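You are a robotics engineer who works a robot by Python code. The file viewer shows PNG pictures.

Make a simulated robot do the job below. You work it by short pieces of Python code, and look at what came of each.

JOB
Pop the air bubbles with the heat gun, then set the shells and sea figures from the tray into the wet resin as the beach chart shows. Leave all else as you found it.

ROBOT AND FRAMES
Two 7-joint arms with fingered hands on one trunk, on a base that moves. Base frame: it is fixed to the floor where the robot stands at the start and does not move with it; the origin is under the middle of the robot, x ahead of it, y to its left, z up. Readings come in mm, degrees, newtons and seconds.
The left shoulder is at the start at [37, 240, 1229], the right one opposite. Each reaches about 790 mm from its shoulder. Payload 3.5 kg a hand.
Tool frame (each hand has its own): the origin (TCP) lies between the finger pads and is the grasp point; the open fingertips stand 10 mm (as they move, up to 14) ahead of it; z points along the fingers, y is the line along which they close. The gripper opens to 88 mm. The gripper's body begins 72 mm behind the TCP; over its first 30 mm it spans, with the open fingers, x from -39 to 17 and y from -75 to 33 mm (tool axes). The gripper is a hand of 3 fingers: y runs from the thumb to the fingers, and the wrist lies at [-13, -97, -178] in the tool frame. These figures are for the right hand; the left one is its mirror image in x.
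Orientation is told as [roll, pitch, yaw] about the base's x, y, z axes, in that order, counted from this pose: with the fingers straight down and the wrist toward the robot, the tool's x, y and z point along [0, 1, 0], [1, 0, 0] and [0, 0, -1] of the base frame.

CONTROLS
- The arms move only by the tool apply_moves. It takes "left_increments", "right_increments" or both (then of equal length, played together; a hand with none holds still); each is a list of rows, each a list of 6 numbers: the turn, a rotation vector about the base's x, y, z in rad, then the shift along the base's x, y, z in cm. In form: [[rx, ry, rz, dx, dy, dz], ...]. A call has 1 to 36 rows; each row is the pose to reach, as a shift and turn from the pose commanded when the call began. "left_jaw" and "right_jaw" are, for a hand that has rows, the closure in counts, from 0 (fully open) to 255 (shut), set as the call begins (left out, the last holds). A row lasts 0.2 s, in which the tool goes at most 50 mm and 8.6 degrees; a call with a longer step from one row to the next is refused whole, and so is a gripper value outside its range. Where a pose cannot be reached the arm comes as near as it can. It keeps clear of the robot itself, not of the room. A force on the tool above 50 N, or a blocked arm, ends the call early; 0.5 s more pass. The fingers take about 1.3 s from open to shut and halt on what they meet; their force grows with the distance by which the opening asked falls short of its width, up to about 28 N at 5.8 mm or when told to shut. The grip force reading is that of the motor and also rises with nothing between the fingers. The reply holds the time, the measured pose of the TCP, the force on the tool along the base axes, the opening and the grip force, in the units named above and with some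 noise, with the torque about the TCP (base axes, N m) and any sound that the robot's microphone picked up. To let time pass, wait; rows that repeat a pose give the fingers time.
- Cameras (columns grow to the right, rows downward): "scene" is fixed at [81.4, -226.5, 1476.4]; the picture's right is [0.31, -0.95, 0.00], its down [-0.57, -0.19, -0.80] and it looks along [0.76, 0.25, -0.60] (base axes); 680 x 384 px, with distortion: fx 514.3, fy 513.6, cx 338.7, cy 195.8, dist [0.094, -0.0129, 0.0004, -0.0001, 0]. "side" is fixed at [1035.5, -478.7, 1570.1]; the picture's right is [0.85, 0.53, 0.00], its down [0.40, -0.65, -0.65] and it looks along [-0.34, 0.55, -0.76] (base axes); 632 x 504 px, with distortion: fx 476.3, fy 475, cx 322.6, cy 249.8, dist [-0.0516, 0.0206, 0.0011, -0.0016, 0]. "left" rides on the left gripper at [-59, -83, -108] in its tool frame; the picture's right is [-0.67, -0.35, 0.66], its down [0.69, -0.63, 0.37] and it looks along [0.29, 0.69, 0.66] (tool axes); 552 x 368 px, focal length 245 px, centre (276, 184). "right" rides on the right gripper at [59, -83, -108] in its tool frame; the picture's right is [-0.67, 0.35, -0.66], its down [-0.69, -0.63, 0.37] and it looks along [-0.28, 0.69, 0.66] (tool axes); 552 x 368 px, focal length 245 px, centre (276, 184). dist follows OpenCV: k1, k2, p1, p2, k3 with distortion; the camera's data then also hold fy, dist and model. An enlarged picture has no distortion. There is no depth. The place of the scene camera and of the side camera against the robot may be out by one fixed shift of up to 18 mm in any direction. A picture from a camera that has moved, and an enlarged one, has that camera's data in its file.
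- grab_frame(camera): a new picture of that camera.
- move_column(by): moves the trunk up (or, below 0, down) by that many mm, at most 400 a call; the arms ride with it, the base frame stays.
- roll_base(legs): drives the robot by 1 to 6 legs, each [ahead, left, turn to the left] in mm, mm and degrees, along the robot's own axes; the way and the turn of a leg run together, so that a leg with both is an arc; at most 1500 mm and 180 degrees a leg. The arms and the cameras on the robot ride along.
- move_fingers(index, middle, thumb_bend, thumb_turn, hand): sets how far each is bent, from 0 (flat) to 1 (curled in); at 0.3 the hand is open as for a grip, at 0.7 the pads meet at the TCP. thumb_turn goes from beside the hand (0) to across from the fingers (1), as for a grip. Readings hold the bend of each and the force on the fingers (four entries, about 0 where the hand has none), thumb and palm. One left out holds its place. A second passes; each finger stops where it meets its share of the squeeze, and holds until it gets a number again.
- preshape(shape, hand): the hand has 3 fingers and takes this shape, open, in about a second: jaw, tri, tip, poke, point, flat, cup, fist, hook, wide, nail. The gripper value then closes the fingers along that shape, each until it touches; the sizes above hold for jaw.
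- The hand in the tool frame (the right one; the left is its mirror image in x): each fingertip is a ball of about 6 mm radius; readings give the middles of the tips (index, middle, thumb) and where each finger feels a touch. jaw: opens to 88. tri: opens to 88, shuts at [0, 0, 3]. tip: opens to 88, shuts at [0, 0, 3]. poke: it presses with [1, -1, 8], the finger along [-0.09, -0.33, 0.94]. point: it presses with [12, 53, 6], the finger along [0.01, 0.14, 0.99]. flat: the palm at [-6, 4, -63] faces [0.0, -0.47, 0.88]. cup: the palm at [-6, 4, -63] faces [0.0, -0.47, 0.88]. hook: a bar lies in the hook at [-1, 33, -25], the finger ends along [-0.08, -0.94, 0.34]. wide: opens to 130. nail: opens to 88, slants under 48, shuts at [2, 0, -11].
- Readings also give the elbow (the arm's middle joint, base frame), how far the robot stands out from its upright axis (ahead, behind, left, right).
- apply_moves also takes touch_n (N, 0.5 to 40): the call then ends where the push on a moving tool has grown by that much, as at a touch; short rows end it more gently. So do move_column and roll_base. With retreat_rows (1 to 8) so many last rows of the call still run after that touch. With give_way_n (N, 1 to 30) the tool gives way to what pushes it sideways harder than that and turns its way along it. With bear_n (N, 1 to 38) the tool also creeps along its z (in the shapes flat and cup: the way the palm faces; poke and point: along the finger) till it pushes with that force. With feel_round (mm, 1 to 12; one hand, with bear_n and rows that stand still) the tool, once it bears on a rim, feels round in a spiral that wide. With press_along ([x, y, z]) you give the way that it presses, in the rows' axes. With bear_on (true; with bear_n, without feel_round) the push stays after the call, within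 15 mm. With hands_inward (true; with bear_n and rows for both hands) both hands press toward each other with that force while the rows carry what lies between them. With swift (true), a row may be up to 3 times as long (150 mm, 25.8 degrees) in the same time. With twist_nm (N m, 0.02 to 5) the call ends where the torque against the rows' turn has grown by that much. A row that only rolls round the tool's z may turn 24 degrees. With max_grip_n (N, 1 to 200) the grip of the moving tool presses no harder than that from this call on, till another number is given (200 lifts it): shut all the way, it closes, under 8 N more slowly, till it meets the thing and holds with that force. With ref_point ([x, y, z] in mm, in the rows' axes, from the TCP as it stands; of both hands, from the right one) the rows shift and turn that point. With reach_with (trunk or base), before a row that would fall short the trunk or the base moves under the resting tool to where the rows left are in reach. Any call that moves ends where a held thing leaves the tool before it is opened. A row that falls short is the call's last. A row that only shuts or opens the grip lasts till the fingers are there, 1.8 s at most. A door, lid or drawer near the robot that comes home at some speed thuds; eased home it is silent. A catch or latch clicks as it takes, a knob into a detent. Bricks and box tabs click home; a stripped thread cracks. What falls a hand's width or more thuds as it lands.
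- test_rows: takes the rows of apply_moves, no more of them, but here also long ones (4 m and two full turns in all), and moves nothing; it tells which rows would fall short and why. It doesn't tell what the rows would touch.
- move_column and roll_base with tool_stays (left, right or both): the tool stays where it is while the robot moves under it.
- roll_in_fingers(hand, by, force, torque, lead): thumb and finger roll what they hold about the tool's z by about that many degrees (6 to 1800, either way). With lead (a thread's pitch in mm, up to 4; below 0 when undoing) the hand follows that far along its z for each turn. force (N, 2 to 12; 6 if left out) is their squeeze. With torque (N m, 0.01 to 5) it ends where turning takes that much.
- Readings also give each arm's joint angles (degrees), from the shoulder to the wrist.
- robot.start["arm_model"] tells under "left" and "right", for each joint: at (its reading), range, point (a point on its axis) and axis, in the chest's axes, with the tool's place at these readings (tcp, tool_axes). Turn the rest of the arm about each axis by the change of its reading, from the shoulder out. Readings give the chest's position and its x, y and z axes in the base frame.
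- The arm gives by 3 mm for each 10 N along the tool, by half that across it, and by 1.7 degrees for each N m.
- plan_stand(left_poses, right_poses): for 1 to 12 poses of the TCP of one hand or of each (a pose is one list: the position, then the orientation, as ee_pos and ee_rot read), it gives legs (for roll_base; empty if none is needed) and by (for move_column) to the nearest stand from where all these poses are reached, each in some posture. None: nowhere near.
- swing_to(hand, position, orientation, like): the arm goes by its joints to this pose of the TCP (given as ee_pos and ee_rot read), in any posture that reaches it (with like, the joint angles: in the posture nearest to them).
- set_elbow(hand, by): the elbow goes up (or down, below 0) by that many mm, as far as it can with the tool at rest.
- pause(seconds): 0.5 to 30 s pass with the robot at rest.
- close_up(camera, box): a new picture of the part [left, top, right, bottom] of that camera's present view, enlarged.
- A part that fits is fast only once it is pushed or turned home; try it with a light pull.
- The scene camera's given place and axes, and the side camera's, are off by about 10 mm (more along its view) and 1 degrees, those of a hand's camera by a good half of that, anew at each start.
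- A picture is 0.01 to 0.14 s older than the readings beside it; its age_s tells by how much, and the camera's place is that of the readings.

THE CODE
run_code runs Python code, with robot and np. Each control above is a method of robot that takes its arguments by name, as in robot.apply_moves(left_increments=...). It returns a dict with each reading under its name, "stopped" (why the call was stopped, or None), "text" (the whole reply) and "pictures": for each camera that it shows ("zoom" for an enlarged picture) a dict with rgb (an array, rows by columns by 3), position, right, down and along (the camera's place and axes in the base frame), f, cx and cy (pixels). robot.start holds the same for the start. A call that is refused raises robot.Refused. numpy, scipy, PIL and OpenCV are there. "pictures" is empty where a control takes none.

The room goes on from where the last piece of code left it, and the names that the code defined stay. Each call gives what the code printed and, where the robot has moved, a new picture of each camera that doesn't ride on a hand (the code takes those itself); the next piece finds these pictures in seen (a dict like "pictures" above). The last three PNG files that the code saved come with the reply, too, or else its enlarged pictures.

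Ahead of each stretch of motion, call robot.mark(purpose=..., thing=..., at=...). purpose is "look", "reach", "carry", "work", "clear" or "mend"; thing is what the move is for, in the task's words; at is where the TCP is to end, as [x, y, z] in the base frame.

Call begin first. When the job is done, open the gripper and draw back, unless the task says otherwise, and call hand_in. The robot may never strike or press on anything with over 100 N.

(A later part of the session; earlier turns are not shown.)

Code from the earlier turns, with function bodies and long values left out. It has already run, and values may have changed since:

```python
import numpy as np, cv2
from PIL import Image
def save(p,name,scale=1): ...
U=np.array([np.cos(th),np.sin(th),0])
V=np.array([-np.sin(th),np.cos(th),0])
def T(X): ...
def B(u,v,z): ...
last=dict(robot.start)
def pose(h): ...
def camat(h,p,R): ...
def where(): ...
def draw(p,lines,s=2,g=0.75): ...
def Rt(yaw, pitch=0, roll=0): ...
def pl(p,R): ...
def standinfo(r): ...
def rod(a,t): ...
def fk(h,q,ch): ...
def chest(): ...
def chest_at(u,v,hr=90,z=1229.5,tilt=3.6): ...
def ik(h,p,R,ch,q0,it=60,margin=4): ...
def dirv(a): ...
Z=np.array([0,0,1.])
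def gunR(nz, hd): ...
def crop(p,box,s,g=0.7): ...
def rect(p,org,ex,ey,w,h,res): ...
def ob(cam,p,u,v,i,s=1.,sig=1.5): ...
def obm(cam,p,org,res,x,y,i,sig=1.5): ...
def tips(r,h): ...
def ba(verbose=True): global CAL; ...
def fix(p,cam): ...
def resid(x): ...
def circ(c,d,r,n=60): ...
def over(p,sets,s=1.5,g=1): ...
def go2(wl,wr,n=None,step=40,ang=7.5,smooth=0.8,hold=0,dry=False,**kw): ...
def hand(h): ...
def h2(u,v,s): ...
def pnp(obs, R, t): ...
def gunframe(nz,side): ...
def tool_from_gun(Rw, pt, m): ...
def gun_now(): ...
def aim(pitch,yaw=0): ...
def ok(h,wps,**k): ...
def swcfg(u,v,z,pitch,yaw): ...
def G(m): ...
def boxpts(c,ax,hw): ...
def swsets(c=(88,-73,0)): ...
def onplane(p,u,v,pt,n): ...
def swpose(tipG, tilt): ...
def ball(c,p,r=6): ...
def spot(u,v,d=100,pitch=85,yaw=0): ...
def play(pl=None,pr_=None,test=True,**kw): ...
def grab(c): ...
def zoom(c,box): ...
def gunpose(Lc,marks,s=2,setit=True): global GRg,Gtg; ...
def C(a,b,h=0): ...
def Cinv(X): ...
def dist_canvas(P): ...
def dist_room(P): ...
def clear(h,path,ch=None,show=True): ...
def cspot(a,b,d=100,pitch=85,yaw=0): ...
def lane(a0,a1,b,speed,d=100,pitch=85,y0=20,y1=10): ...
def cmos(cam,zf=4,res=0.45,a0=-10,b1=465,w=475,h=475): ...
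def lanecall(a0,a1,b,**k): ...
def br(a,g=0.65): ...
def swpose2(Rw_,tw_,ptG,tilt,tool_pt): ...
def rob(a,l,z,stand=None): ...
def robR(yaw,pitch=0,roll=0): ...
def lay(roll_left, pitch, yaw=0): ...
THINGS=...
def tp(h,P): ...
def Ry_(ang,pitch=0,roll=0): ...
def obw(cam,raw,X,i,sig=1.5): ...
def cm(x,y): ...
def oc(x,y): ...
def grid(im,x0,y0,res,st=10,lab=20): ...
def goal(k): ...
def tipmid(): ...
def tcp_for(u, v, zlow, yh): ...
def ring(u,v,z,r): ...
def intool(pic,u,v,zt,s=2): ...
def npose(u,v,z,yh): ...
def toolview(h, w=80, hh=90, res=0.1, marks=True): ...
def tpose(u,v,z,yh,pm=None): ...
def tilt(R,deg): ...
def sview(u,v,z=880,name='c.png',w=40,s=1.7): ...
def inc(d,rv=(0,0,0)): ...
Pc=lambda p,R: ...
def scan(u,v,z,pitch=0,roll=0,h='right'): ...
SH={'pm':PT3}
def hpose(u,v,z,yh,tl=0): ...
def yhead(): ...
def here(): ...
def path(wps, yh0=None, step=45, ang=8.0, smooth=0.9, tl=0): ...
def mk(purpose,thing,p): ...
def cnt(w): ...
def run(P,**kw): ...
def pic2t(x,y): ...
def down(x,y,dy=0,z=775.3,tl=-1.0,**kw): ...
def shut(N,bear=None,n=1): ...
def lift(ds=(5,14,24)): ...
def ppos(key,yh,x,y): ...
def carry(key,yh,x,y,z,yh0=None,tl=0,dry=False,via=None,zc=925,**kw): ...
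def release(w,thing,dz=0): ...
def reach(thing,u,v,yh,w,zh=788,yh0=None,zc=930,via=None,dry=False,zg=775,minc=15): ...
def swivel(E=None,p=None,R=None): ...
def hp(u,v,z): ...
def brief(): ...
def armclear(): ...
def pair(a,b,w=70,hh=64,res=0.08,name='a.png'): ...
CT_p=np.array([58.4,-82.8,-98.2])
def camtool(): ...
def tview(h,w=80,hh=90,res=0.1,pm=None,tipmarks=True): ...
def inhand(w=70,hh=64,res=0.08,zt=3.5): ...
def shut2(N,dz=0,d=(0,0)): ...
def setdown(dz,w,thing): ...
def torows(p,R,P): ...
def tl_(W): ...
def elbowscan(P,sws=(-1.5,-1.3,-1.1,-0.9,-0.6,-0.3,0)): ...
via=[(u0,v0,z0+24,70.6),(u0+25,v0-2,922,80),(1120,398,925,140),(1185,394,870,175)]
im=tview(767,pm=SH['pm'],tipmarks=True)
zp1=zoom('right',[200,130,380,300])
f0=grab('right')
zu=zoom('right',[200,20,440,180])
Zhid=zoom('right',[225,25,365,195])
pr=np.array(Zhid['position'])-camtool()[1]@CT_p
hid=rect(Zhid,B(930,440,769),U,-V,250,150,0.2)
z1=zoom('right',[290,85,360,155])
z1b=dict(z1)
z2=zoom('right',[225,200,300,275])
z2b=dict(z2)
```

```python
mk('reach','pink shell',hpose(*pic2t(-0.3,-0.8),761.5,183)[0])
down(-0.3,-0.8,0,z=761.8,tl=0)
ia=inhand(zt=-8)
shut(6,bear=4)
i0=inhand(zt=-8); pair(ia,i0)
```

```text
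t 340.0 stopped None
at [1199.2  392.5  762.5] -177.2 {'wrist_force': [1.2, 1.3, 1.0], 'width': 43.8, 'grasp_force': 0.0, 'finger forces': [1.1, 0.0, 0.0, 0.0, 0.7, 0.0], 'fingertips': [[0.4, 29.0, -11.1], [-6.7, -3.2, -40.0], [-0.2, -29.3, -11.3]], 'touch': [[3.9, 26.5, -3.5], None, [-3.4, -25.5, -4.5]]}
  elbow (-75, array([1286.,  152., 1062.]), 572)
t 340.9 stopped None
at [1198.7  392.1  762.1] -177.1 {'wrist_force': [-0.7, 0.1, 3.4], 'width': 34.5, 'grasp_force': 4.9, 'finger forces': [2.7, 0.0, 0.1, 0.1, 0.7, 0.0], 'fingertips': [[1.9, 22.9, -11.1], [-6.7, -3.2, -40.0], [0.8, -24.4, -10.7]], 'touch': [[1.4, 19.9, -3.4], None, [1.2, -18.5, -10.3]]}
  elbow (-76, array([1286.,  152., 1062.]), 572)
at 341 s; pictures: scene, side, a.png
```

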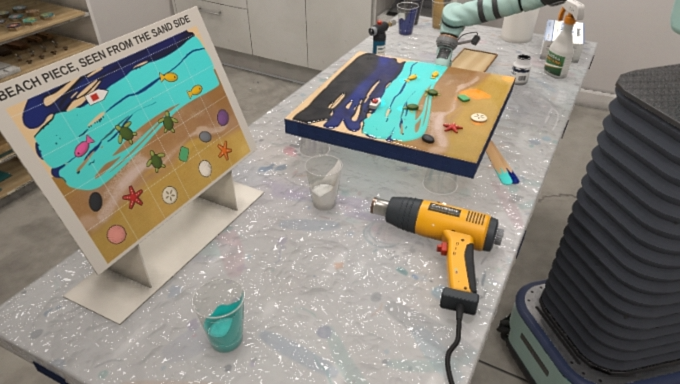

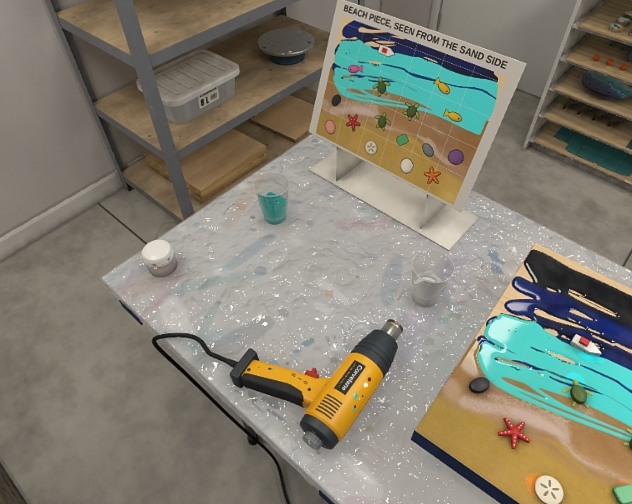

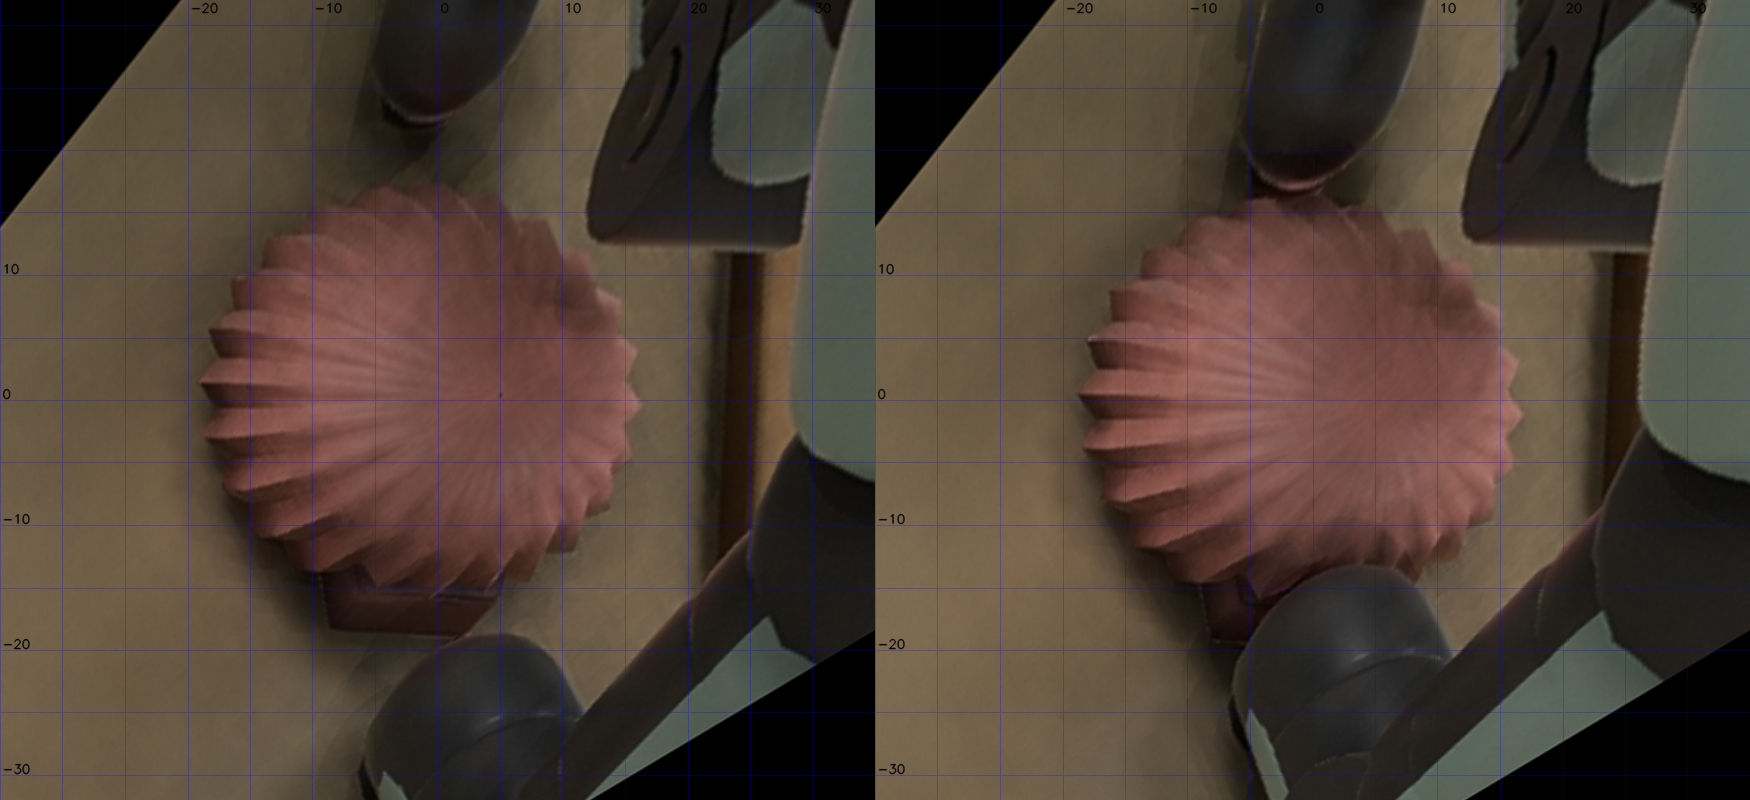

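```python
shut(7,bear=1.5,n=2)
i1=inhand(zt=-8); pair(i0,i1)
```

```text
t 341.6 stopped None
at [1199.1  392.   762.5] -177.1 {'wrist_force': [-0.1, -0.7, 2.8], 'width': 32.2, 'grasp_force': 5.4, 'finger forces': [5.2, 0.0, 0.0, 0.0, 4.0, 0.1], 'fingertips': [[1.0, 20.6, -10.8], [-7.2, -2.8, -45.1], [1.6, -23.6, -12.4]], 'touch': [[0.5, 17.3, -6.4], None, [1.0, -18.3, -11.7]]}
  elbow (-75, array([1286.,  152., 1062.]), 572)
at 342 s; pictures: scene, side, a.png
```

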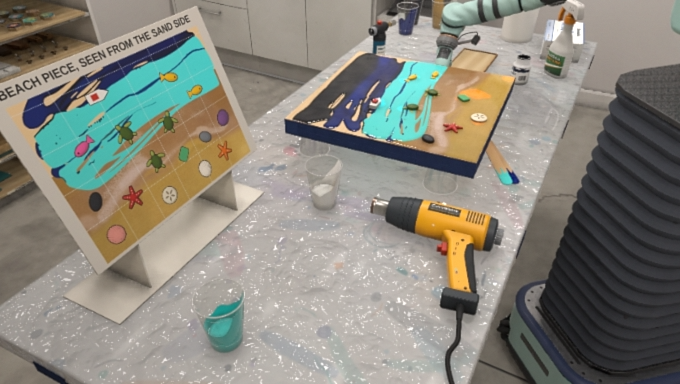

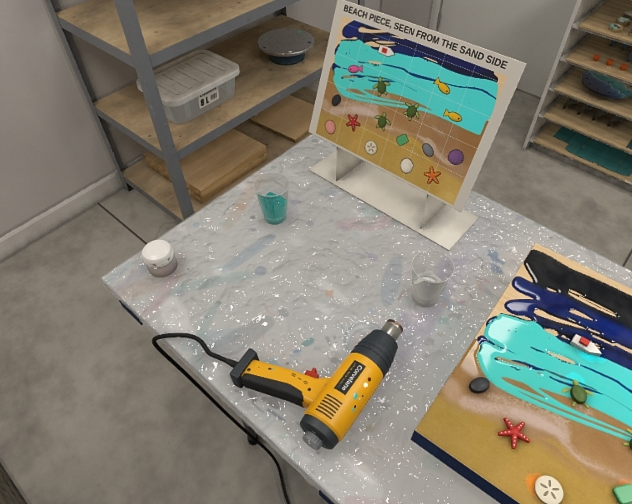

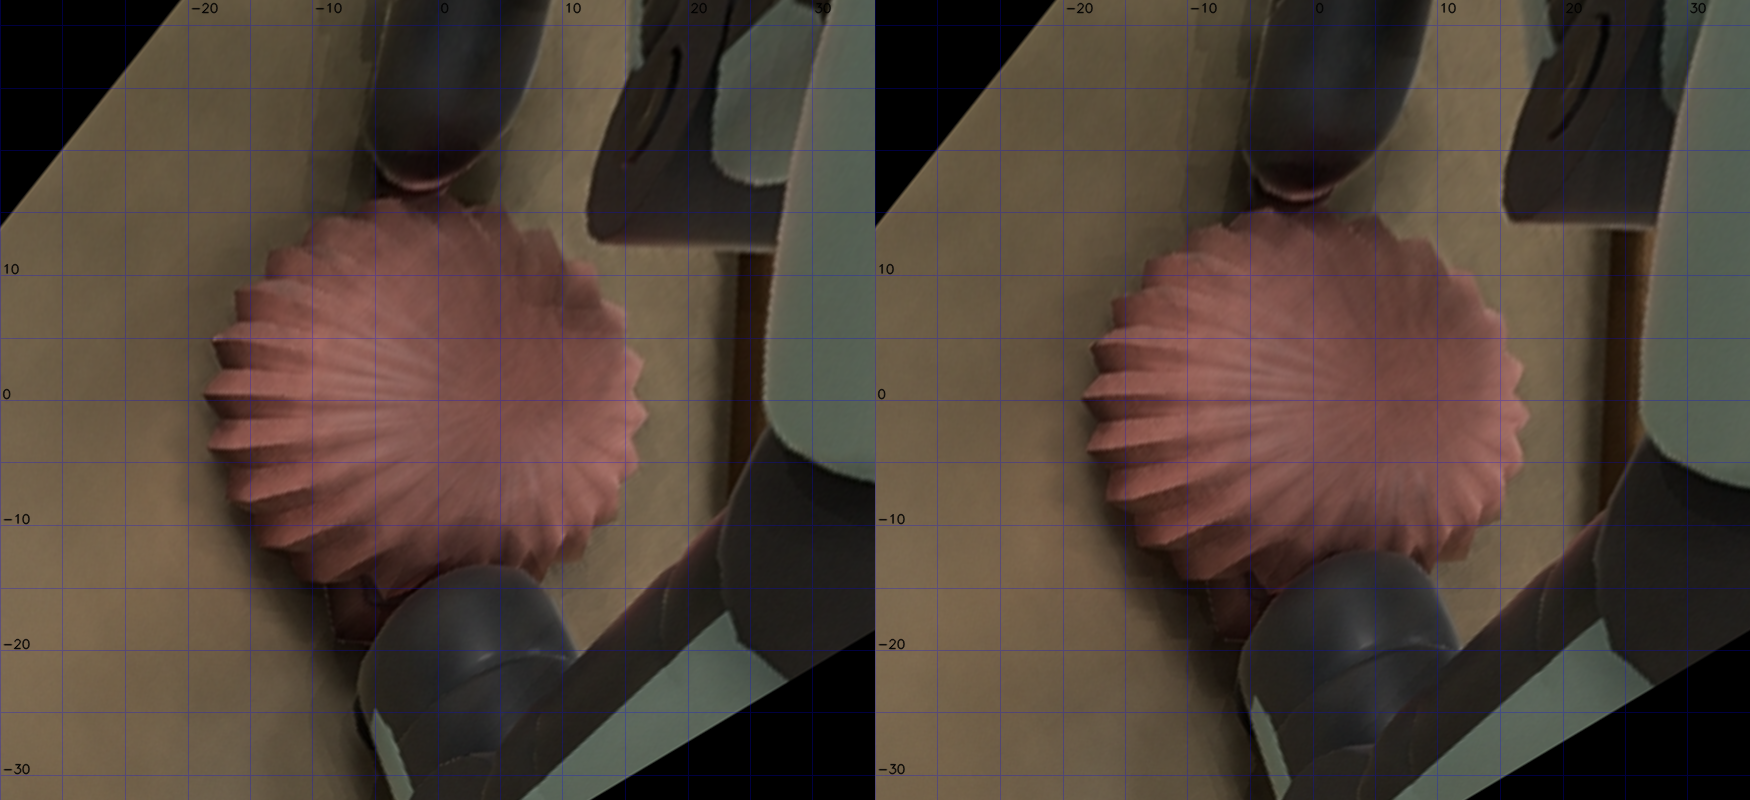

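```python
mk('carry','pink shell',pose('right')[0]+Z*15)
lift((4,9,15))
i2=inhand(zt=-8); pair(i1,i2)
```

```text
t 343.0 stopped stopped in row 3 (right hand): the held thing left the tool; the commanded pose is now the measured one
at [1199.3  394.8  775.6] -177.1 {'wrist_force': [-0.6, -1.5, 0.2], 'width': 12.5, 'grasp_force': 0.0, 'finger forces': [0.0, 0.1, 0.0, 0.0, 0.1, 0.0], 'fingertips': [[2.1, 10.1, -10.1], [-6.8, -3.3, -38.9], [0.5, -13.6, -10.7]], 'touch': [[0.5, 17.3, -6.4], None, [1.0, -18.3, -11.7]]}
  elbow (-77, array([1300.,  149., 1068.]), 569)
at 343 s; pictures: scene, side, a.png
```

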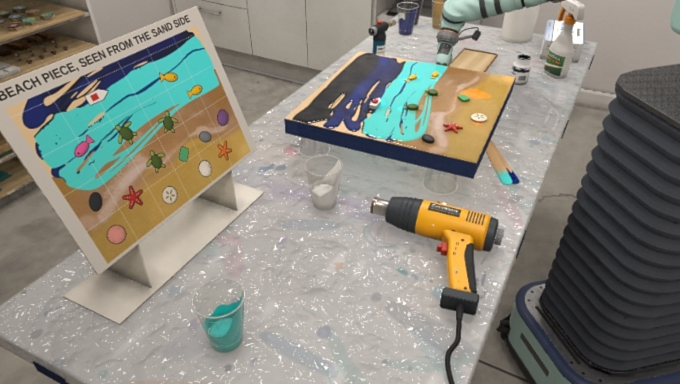

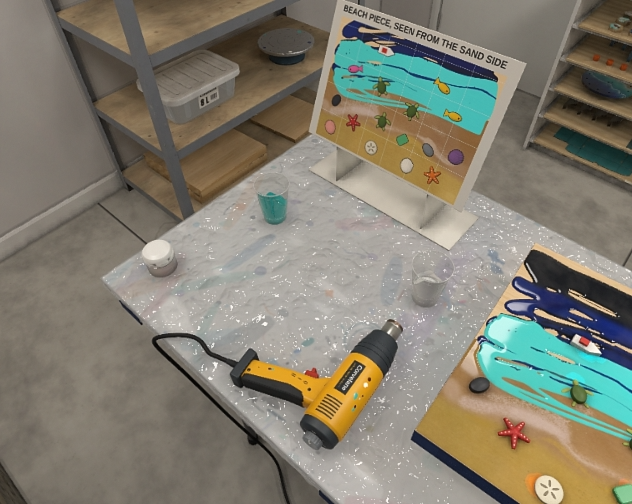

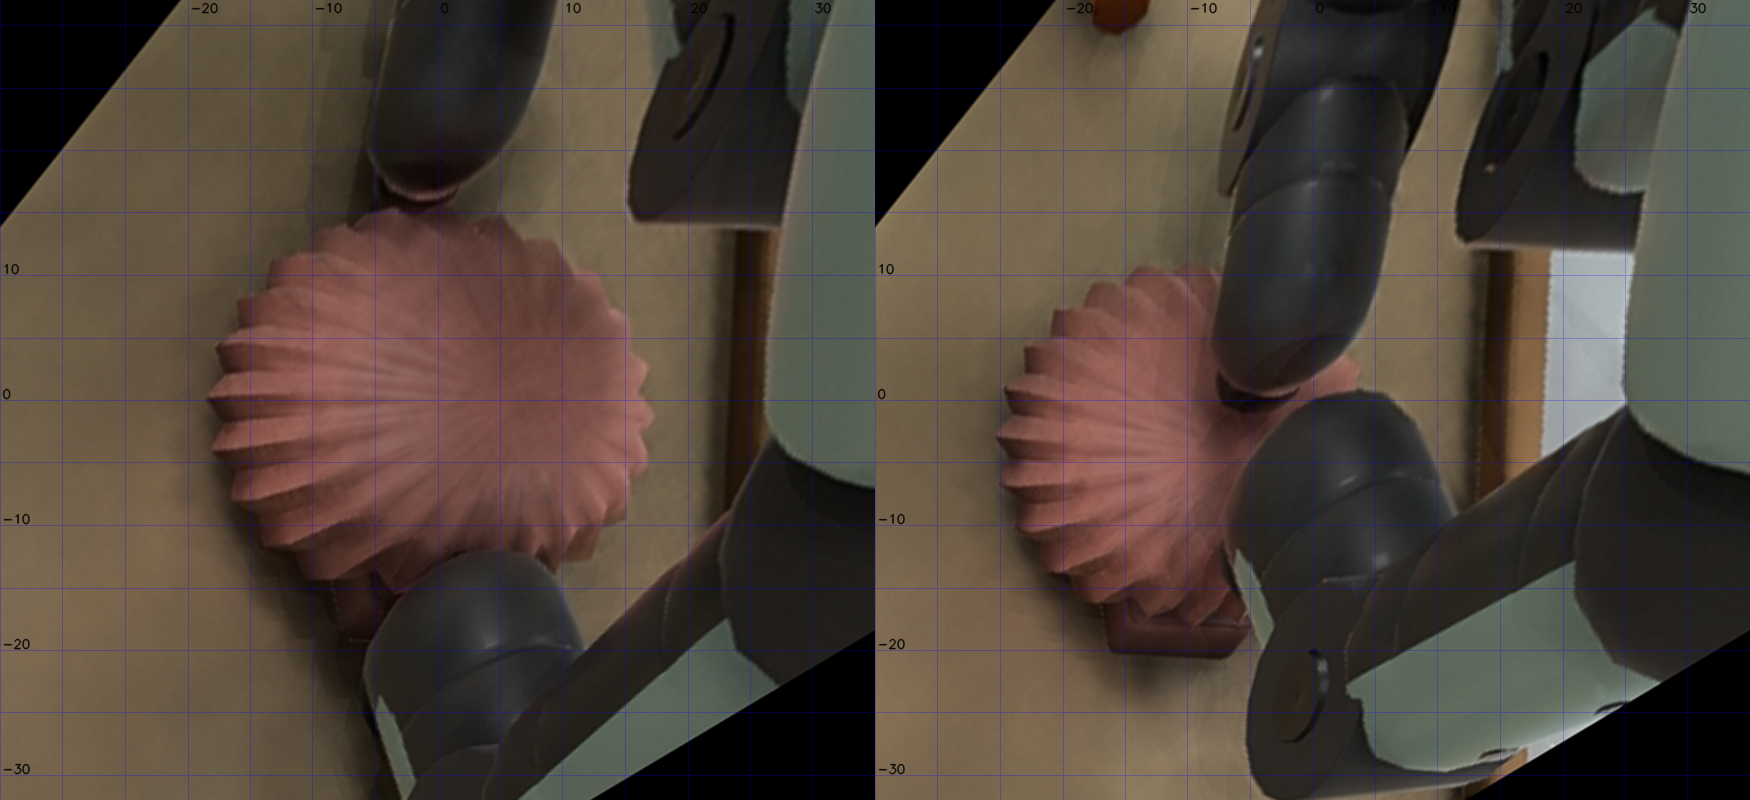

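```python
im=tview(766,pm=SH['pm'],tipmarks=True); Image.fromarray(im).save('a.png')
u0,v0,z0=here()
for yh in (26,35,45,55,65):
    print(yh,end=' '); tl_([(u0,v0,790,140),(u0,v0,790,98),(u0,v0,920,95),(950,290,925,75),(710,180,920,yh),(710,180,871,yh)])
for yh in (240,258,273):
    print(yh,end=' '); tl_([(u0,v0,790,220),(u0,v0,790,yh),(u0,v0,762,yh)])
print(206,end=' '); tl_([(u0,v0,920,190),(950,290,925,200),(710,180,920,206),(710,180,871,206)])
print(last['left_ee_pos'],T(np.array(last['left_ee_pos'])),T(np.array(last['left_elbow'])))
```

```text
26 right hand would fall short: row 5, 6 (row 5: the arm would meet the robot's body; short by 113.0 mm and 21.0 degrees; another posture of the arm reaches the last pose; with reach_with the robot looks for a place from which the rows are in reach)
35 right hand would fall short: row 5, 6 (row 5: the arm would meet the robot's body; short by 94.0 mm and 14.0 degrees; another posture of the arm reaches the last pose; with reach_with the robot looks for a place from which the rows are in reach)
45 right hand would fall short: row 5 (row 5: the arm would meet the robot's body; short by 61.0 mm and 7.0 degrees; another posture of the arm reaches the last pose; with reach_with the robot looks for a place from which the rows are in reach)
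55 every row is in reach
65 every row is in reach
240 right hand would fall short: row 1, 2, 3 (row 1: the arm is stretched; short by 2.0 mm and 7.0 degrees; the last pose is in reach with the trunk moved by -150.0 mm; with reach_with the robot looks for a place from which the rows are in reach)
258 right hand would fall short: row 1, 2, 3 (row 1: the arm is stretched; short by 2.0 mm and 7.0 degrees; the last pose is in reach with the trunk moved by -150.0 mm; with reach_with the robot looks for a place from which the rows are in reach)
273 right hand would fall short: row 1, 2, 3 (row 1: the arm is stretched; short by 2.0 mm and 7.0 degrees; the last pose is in reach with the trunk moved by -150.0 mm; with reach_with the robot looks for a place from which the rows are in reach)
206 every row is in reach
[860.7, -932.5, 985.3] [ 645.8 -613.2  985.3] [ 983.9 -591.4 1054.7]
at 343 s; pictures: scene, side, a.png
```

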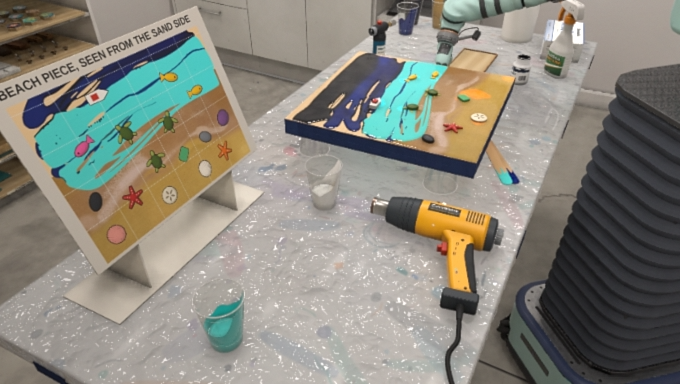

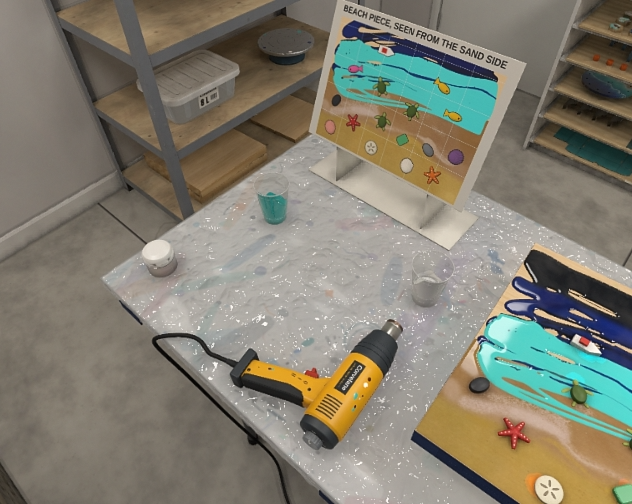

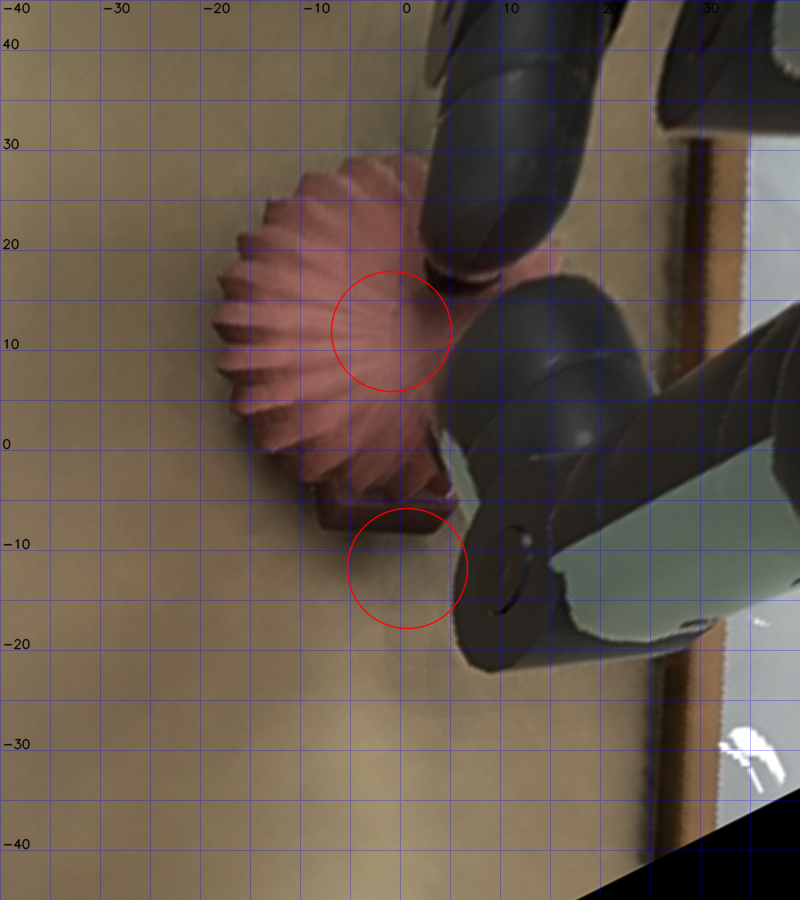

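```python
a=rect(z1,B(990,366,796),V,-Z,56,44,0.07); b=rect(z1,B(1062,363,796),V,-Z,56,44,0.07)
Image.fromarray(np.hstack([grid(cv2.convertScaleAbs(a,alpha=1.8),366,796,0.07,st=2,lab=10),grid(cv2.convertScaleAbs(b,alpha=3),363,796,0.07,st=2,lab=10)])).save('a.png')
print(T(np.array(z1['position'])))
z3=zoom('right',[235,205,305,275]); zb=dict(z3); zb['rgb']=cv2.convertScaleAbs(z3['rgb'],alpha=1.7); save(zb,'b.png',2.6)
```

```text
[1280.   342.4  880.8]
at 343 s; pictures: a.png, b.png
```

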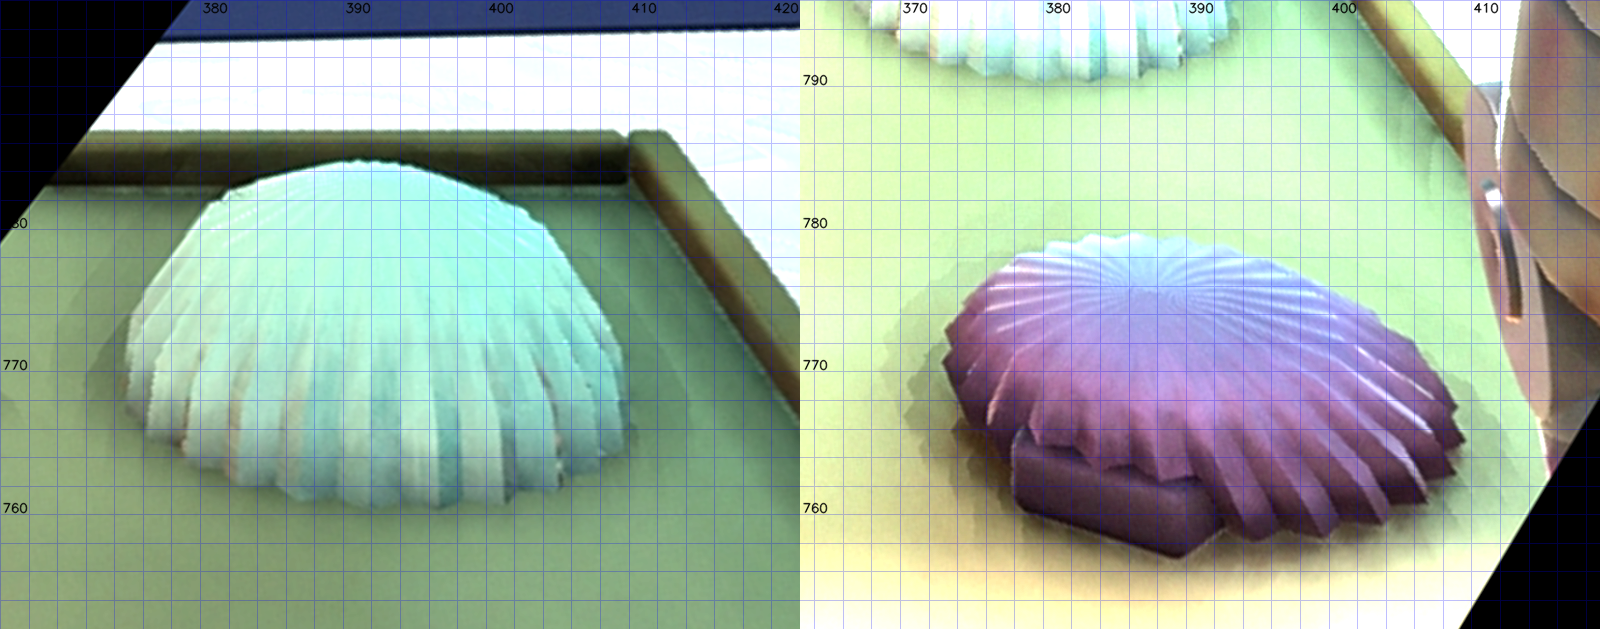

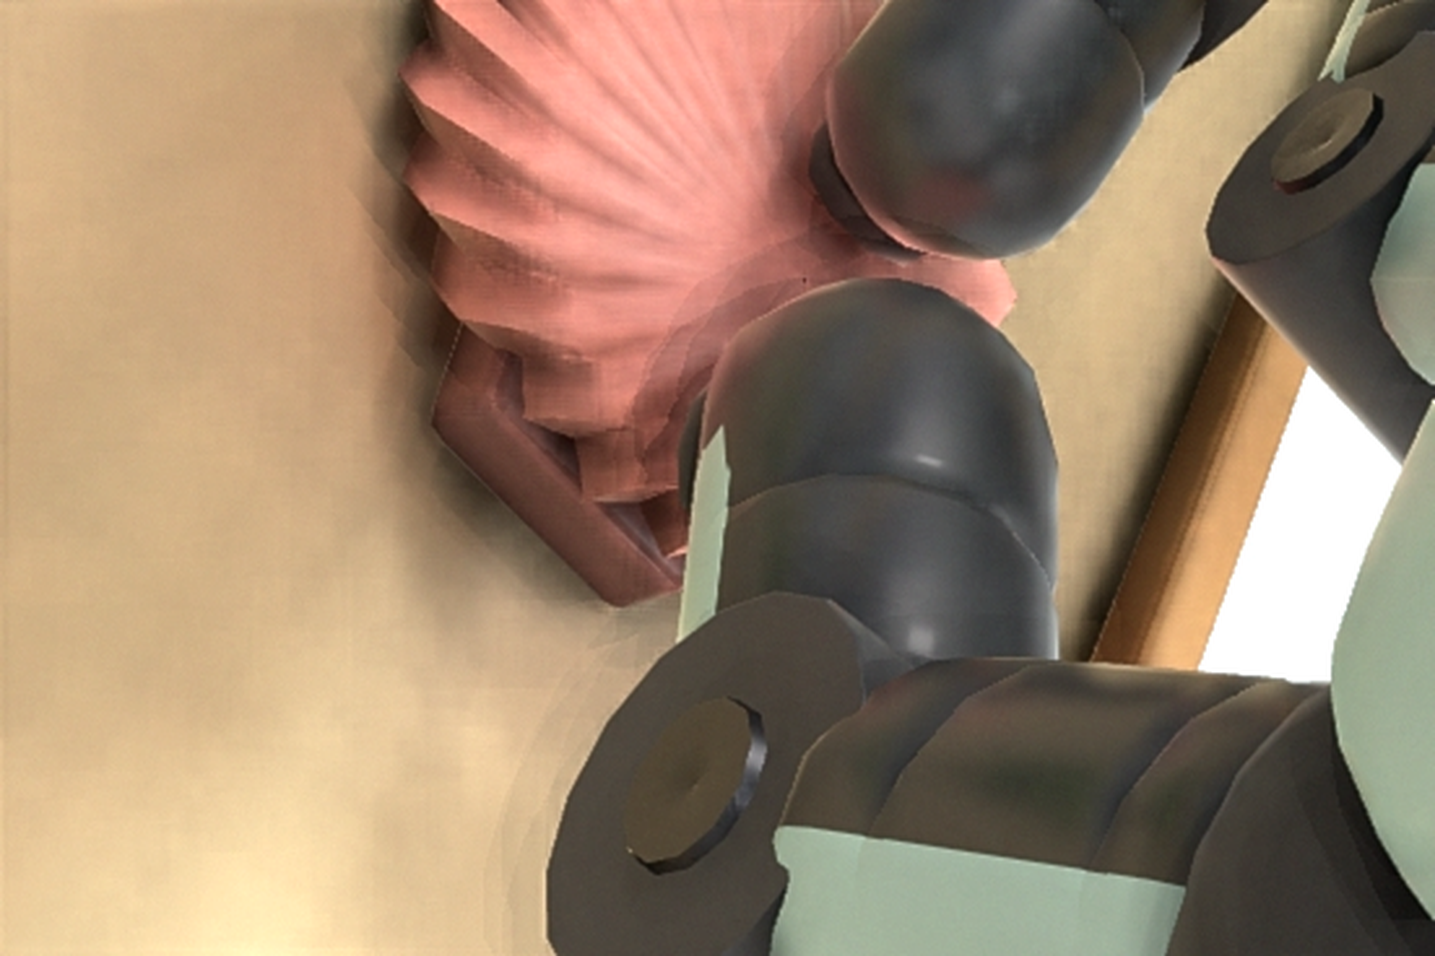

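```python
def crop(im,x0,x1,y0,y1,w=70,hh=64,res=0.08,s=3,al=2.6):
    c=im[int((hh/2-y1)/res):int((hh/2-y0)/res),int((x0+w/2)/res):int((x1+w/2)/res)]
    c=cv2.GaussianBlur(cv2.resize(c,None,fx=s,fy=s,interpolation=cv2.INTER_CUBIC),(0,0),2.5)
    return grid(cv2.convertScaleAbs(c,alpha=al),x0,y1,res/s,st=2,lab=4)
Image.fromarray(np.vstack([np.hstack([crop(x,-11,9,8,24) for x in (i0,i1)]),np.hstack([crop(x,-14,6,-24,-10) for x in (i0,i1)])])).save('a.png')
```

```text
at 343 s; pictures: a.png
```

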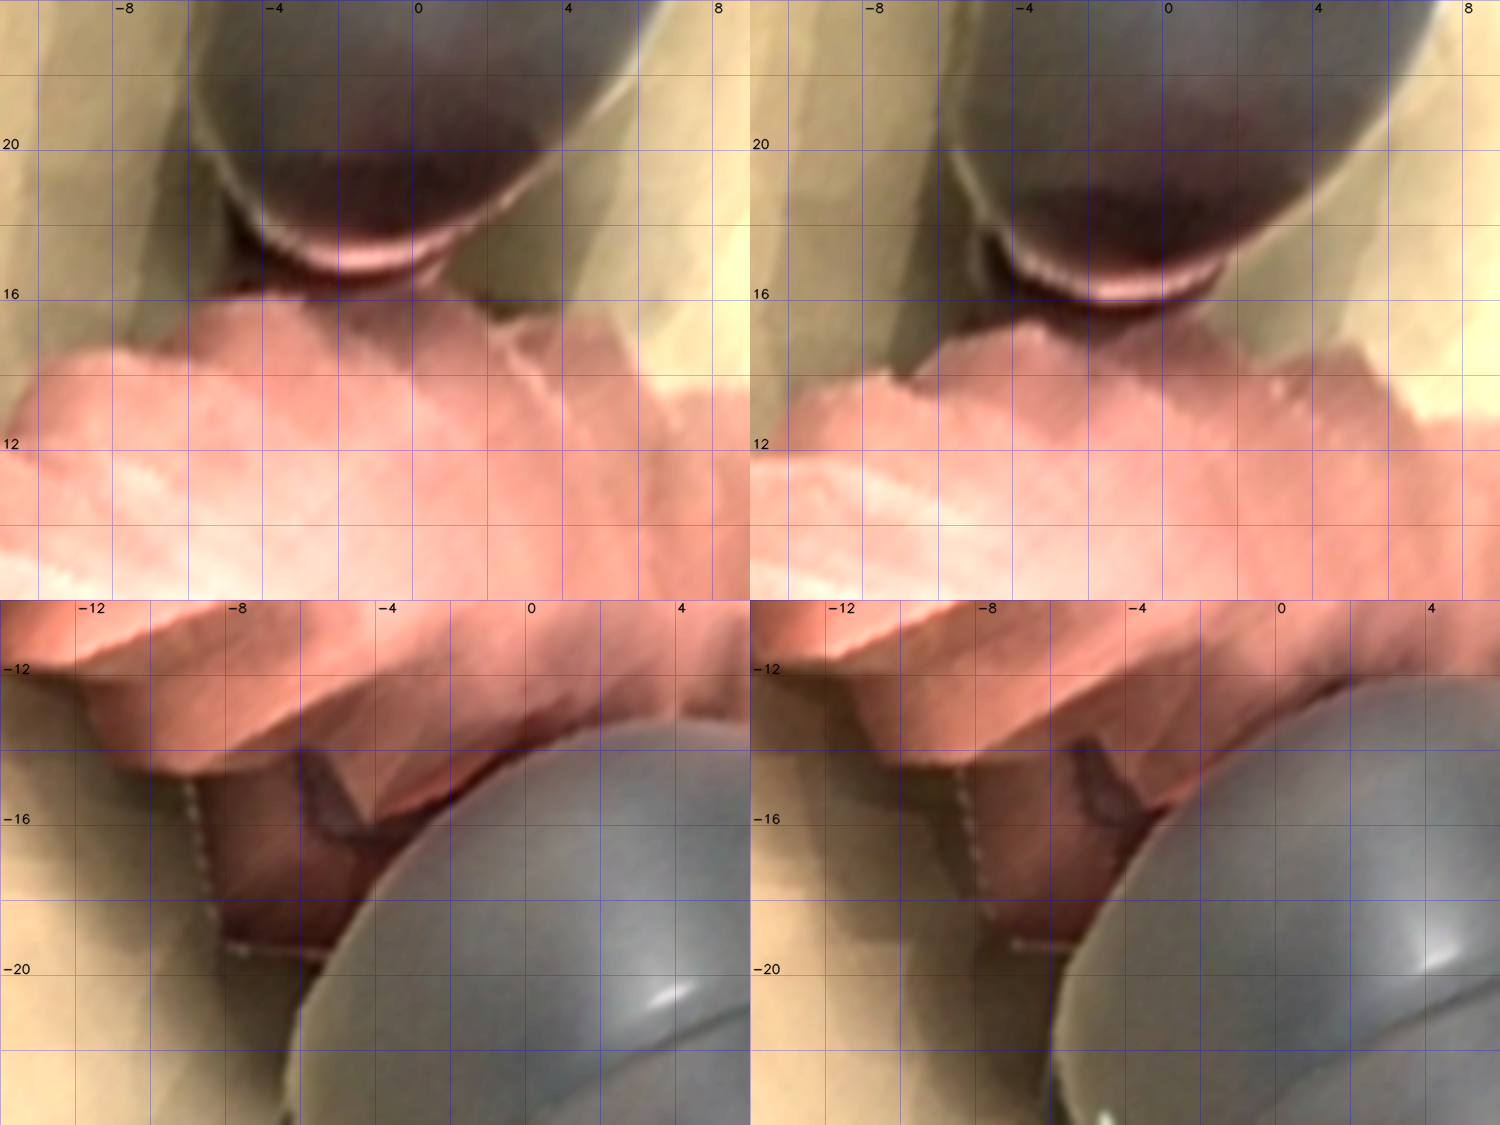

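```python
from scipy.spatial.transform import Rotation as Rot
PIV=np.array([1.5,17.6,-3.5])   # index nail tip in the tool frame with a shell held lengthwise
def npose(u,v,z,yh,be=0,piv=PIV):
    R=Ry_(yh); 
    R=Rot.from_rotvec(R[:,0]*np.radians(be)).as_matrix()@R
    return B(u,v,z)-R@piv,R
p,R=npose(1240,329,766,90,13); print('thumb ball height',(p+R@np.array([1,-23.6,-11.7]))[2]-766)
def nhere(piv=PIV):
    p,R=pose('right'); return T(p+R@piv)
for uu in (1225,1240,1260):
    P=[hpose(uu,372,762.5,90),npose(uu,360,766,90,10),npose(uu,329,766,90,13),npose(uu,329,767,90,0)]
    clear('right',P); print(tp('right',[hpose(1220,390,762.5,140)]+P))
```

```text
thumb ball height 17.257817970206133
right {'wrist': (76, 'navy', 3), 'flange': (58, 'navy', 3), 'cam': (31, 'canvas', 3), 'knuckles': (46, 'table', 0), 'forearm(low elbow)': (40, 'canvas', 0), 'elbow(low)': (61, 'sprayh1', 1)}
every row is in reach
right {'wrist': (67, 'navy', 3), 'flange': (46, 'navy', 3), 'cam': (46, 'canvas', 3), 'knuckles': (46, 'table', 0), 'forearm(low elbow)': (42, 'canvas', 0), 'elbow(low)': (62, 'sprayh1', 1)}
every row is in reach
right {'wrist': (58, 'navy', 3), 'flange': (32, 'navy', 3), 'cam': (66, 'canvas', 3), 'knuckles': (46, 'table', 0), 'forearm(low elbow)': (48, 'canvas', 0), 'elbow(low)': (63, 'sprayh1', 1)}
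every row is in reach
at 343 s; pictures: scene, side
```

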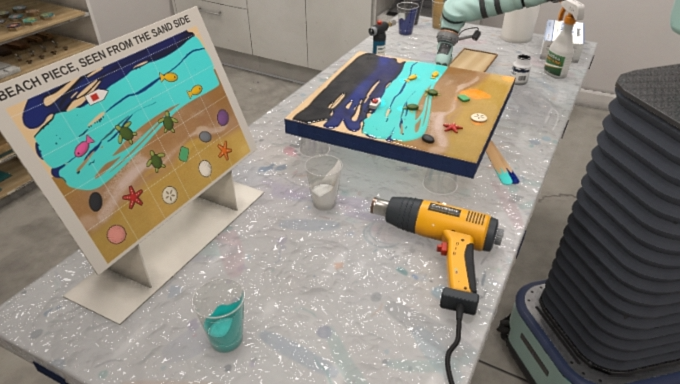

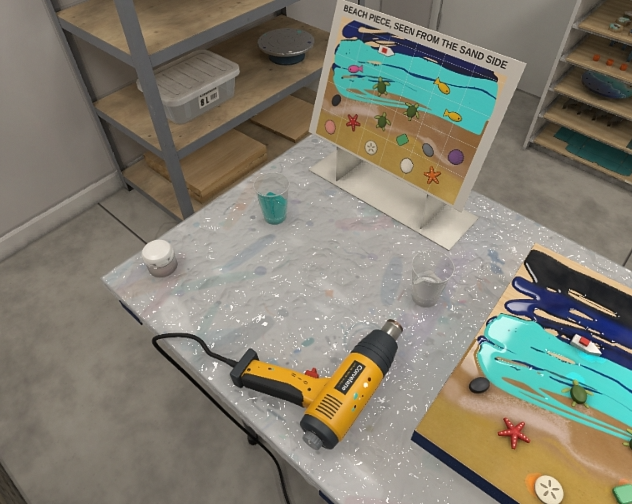

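```python
u,v=pic2t(-2.0,9.6); u0,v0,z0=here(); yh=183
mk('mend','pink shell',hpose(u,v,762.5,yh)[0])
P=[hpose(u0+(u-u0)*t,v0+(v-v0)*t,z,yh) for t,z in ((0.3,777),(0.8,777),(1,776),(1,770),(1,764.5),(1,762.3))]
run(P,right_jaw=cnt(45))
ia=inhand(zt=-8)
shut(2.5,n=2)
i0=inhand(zt=-8); pair(ia,i0)
```

```text
t 344.9 stopped None
at [1191.1  391.1  763. ] -177.3 {'wrist_force': [-1.3, -1.1, 0.4], 'width': 45.1, 'grasp_force': 0.0, 'finger forces': [0.0, 0.0, 0.0, 0.0, 0.1, 0.0], 'fingertips': [[0.4, 28.0, -10.7], [-6.8, -3.3, -38.9], [1.0, -29.5, -11.0]], 'touch': [[0.5, 17.3, -6.4], None, [1.0, -18.3, -11.7]]}
  elbow (-77, array([1292.,  150., 1063.]), 571)
t 346.3 stopped None
at [1189.8  391.4  763.1] -177.3 {'wrist_force': [-0.1, 0.6, 1.0], 'width': 32.7, 'grasp_force': 2.7, 'finger forces': [2.2, 0.0, 0.1, 0.1, 2.0, 0.0], 'fingertips': [[1.0, 20.6, -12.0], [-6.9, -2.5, -42.6], [0.6, -23.8, -12.6]], 'touch': [[-1.4, 17.0, -4.5], None, [0.8, -18.9, -12.5]]}
  elbow (-76, array([1291.,  150., 1062.]), 571)
at 346 s; pictures: scene, side, a.png
```

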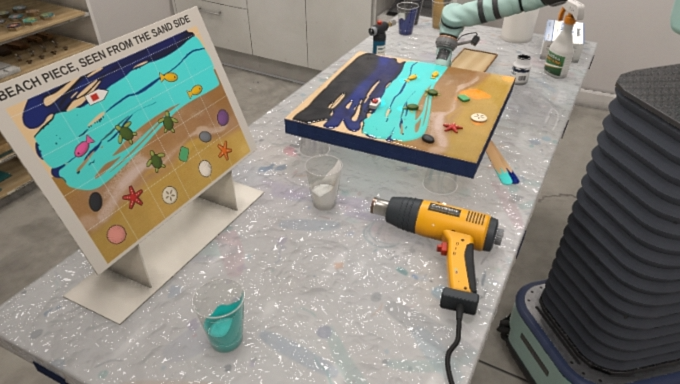

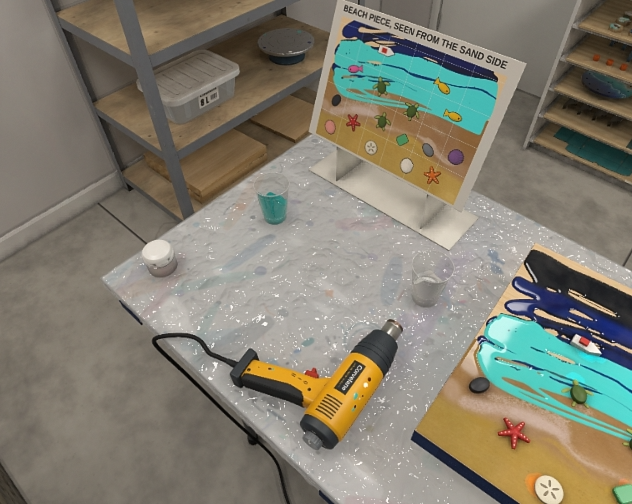

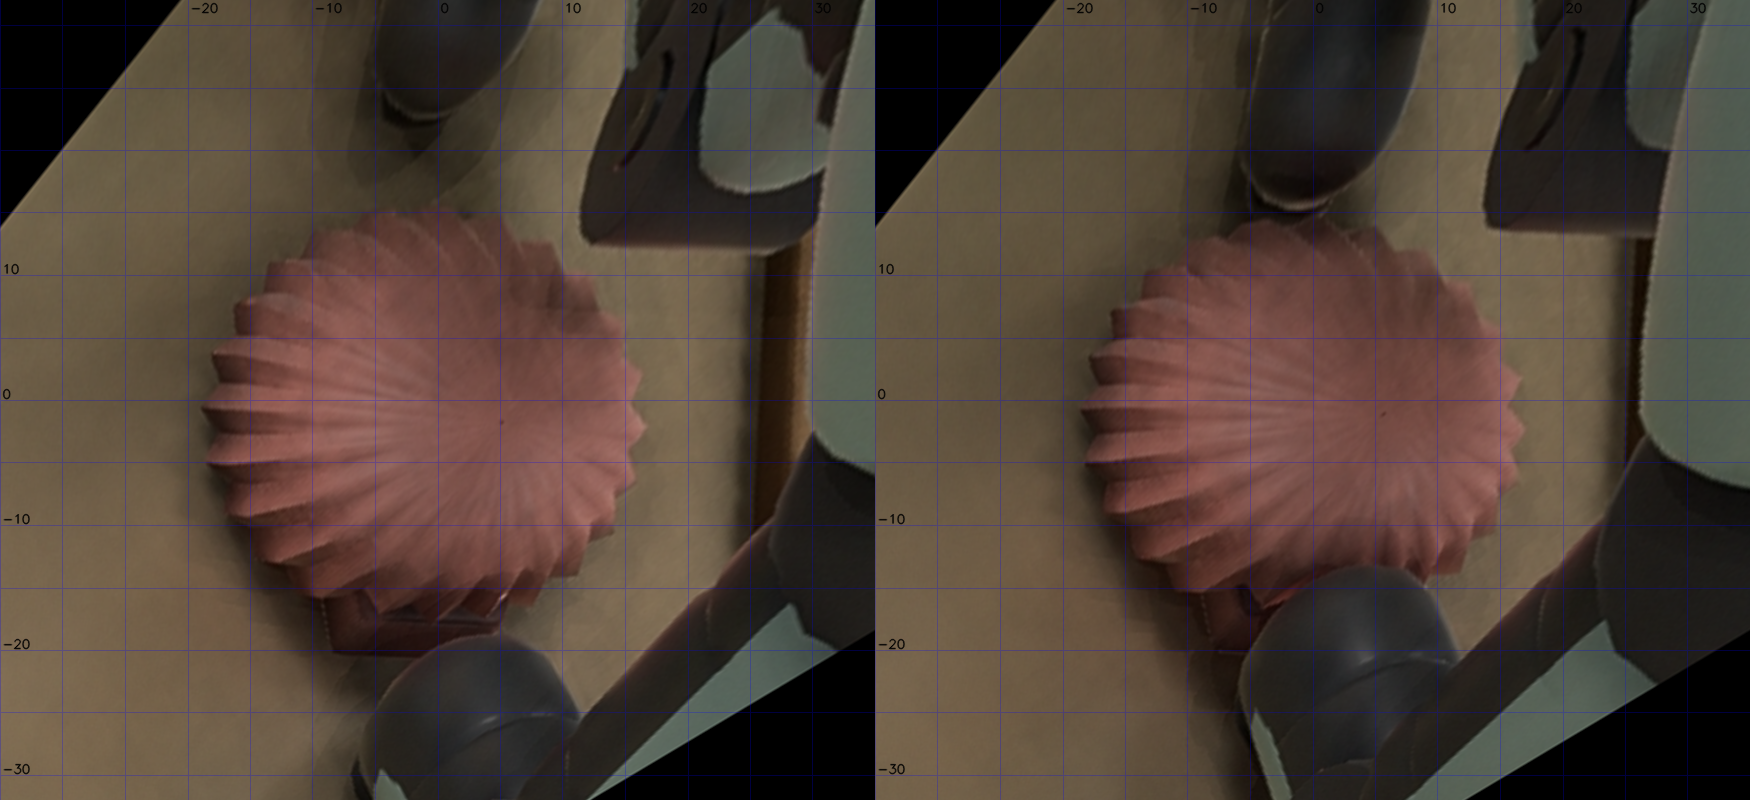

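```python
mk('mend','pink shell',hpose(1240,372,763,90)[0])
P=path([(1220,388,762.9,140),(1240,373,762.9,92)],yh0=183)
print(len(P)); run(P)
print(armclear())
i1=inhand(zt=-8); pair(i0,i1)
im=tview(769.5,w=80,hh=150,res=0.15,tipmarks=False); Image.fromarray(im).save('b.png')
```

```text
13
t 349.2 stopped None
at [1239.6  372.2  764.4] 92.4 {'wrist_force': [0.3, 0.5, 2.5], 'width': 30.1, 'grasp_force': 2.3, 'finger forces': [3.5, 0.0, 0.0, 0.1, 2.0, 0.0], 'fingertips': [[1.6, 20.1, -11.1], [-7.3, -2.9, -44.3], [0.8, -22.5, -10.8]], 'touch': [[1.2, 16.8, -5.4], None, [-0.1, -18.0, -11.7]]}
  elbow (-83, array([1379.,   44., 1058.]), 456)
{'sprayh1': 43, 'sprayh2': 63}
at 349 s; pictures: scene, side, a.png, b.png
```

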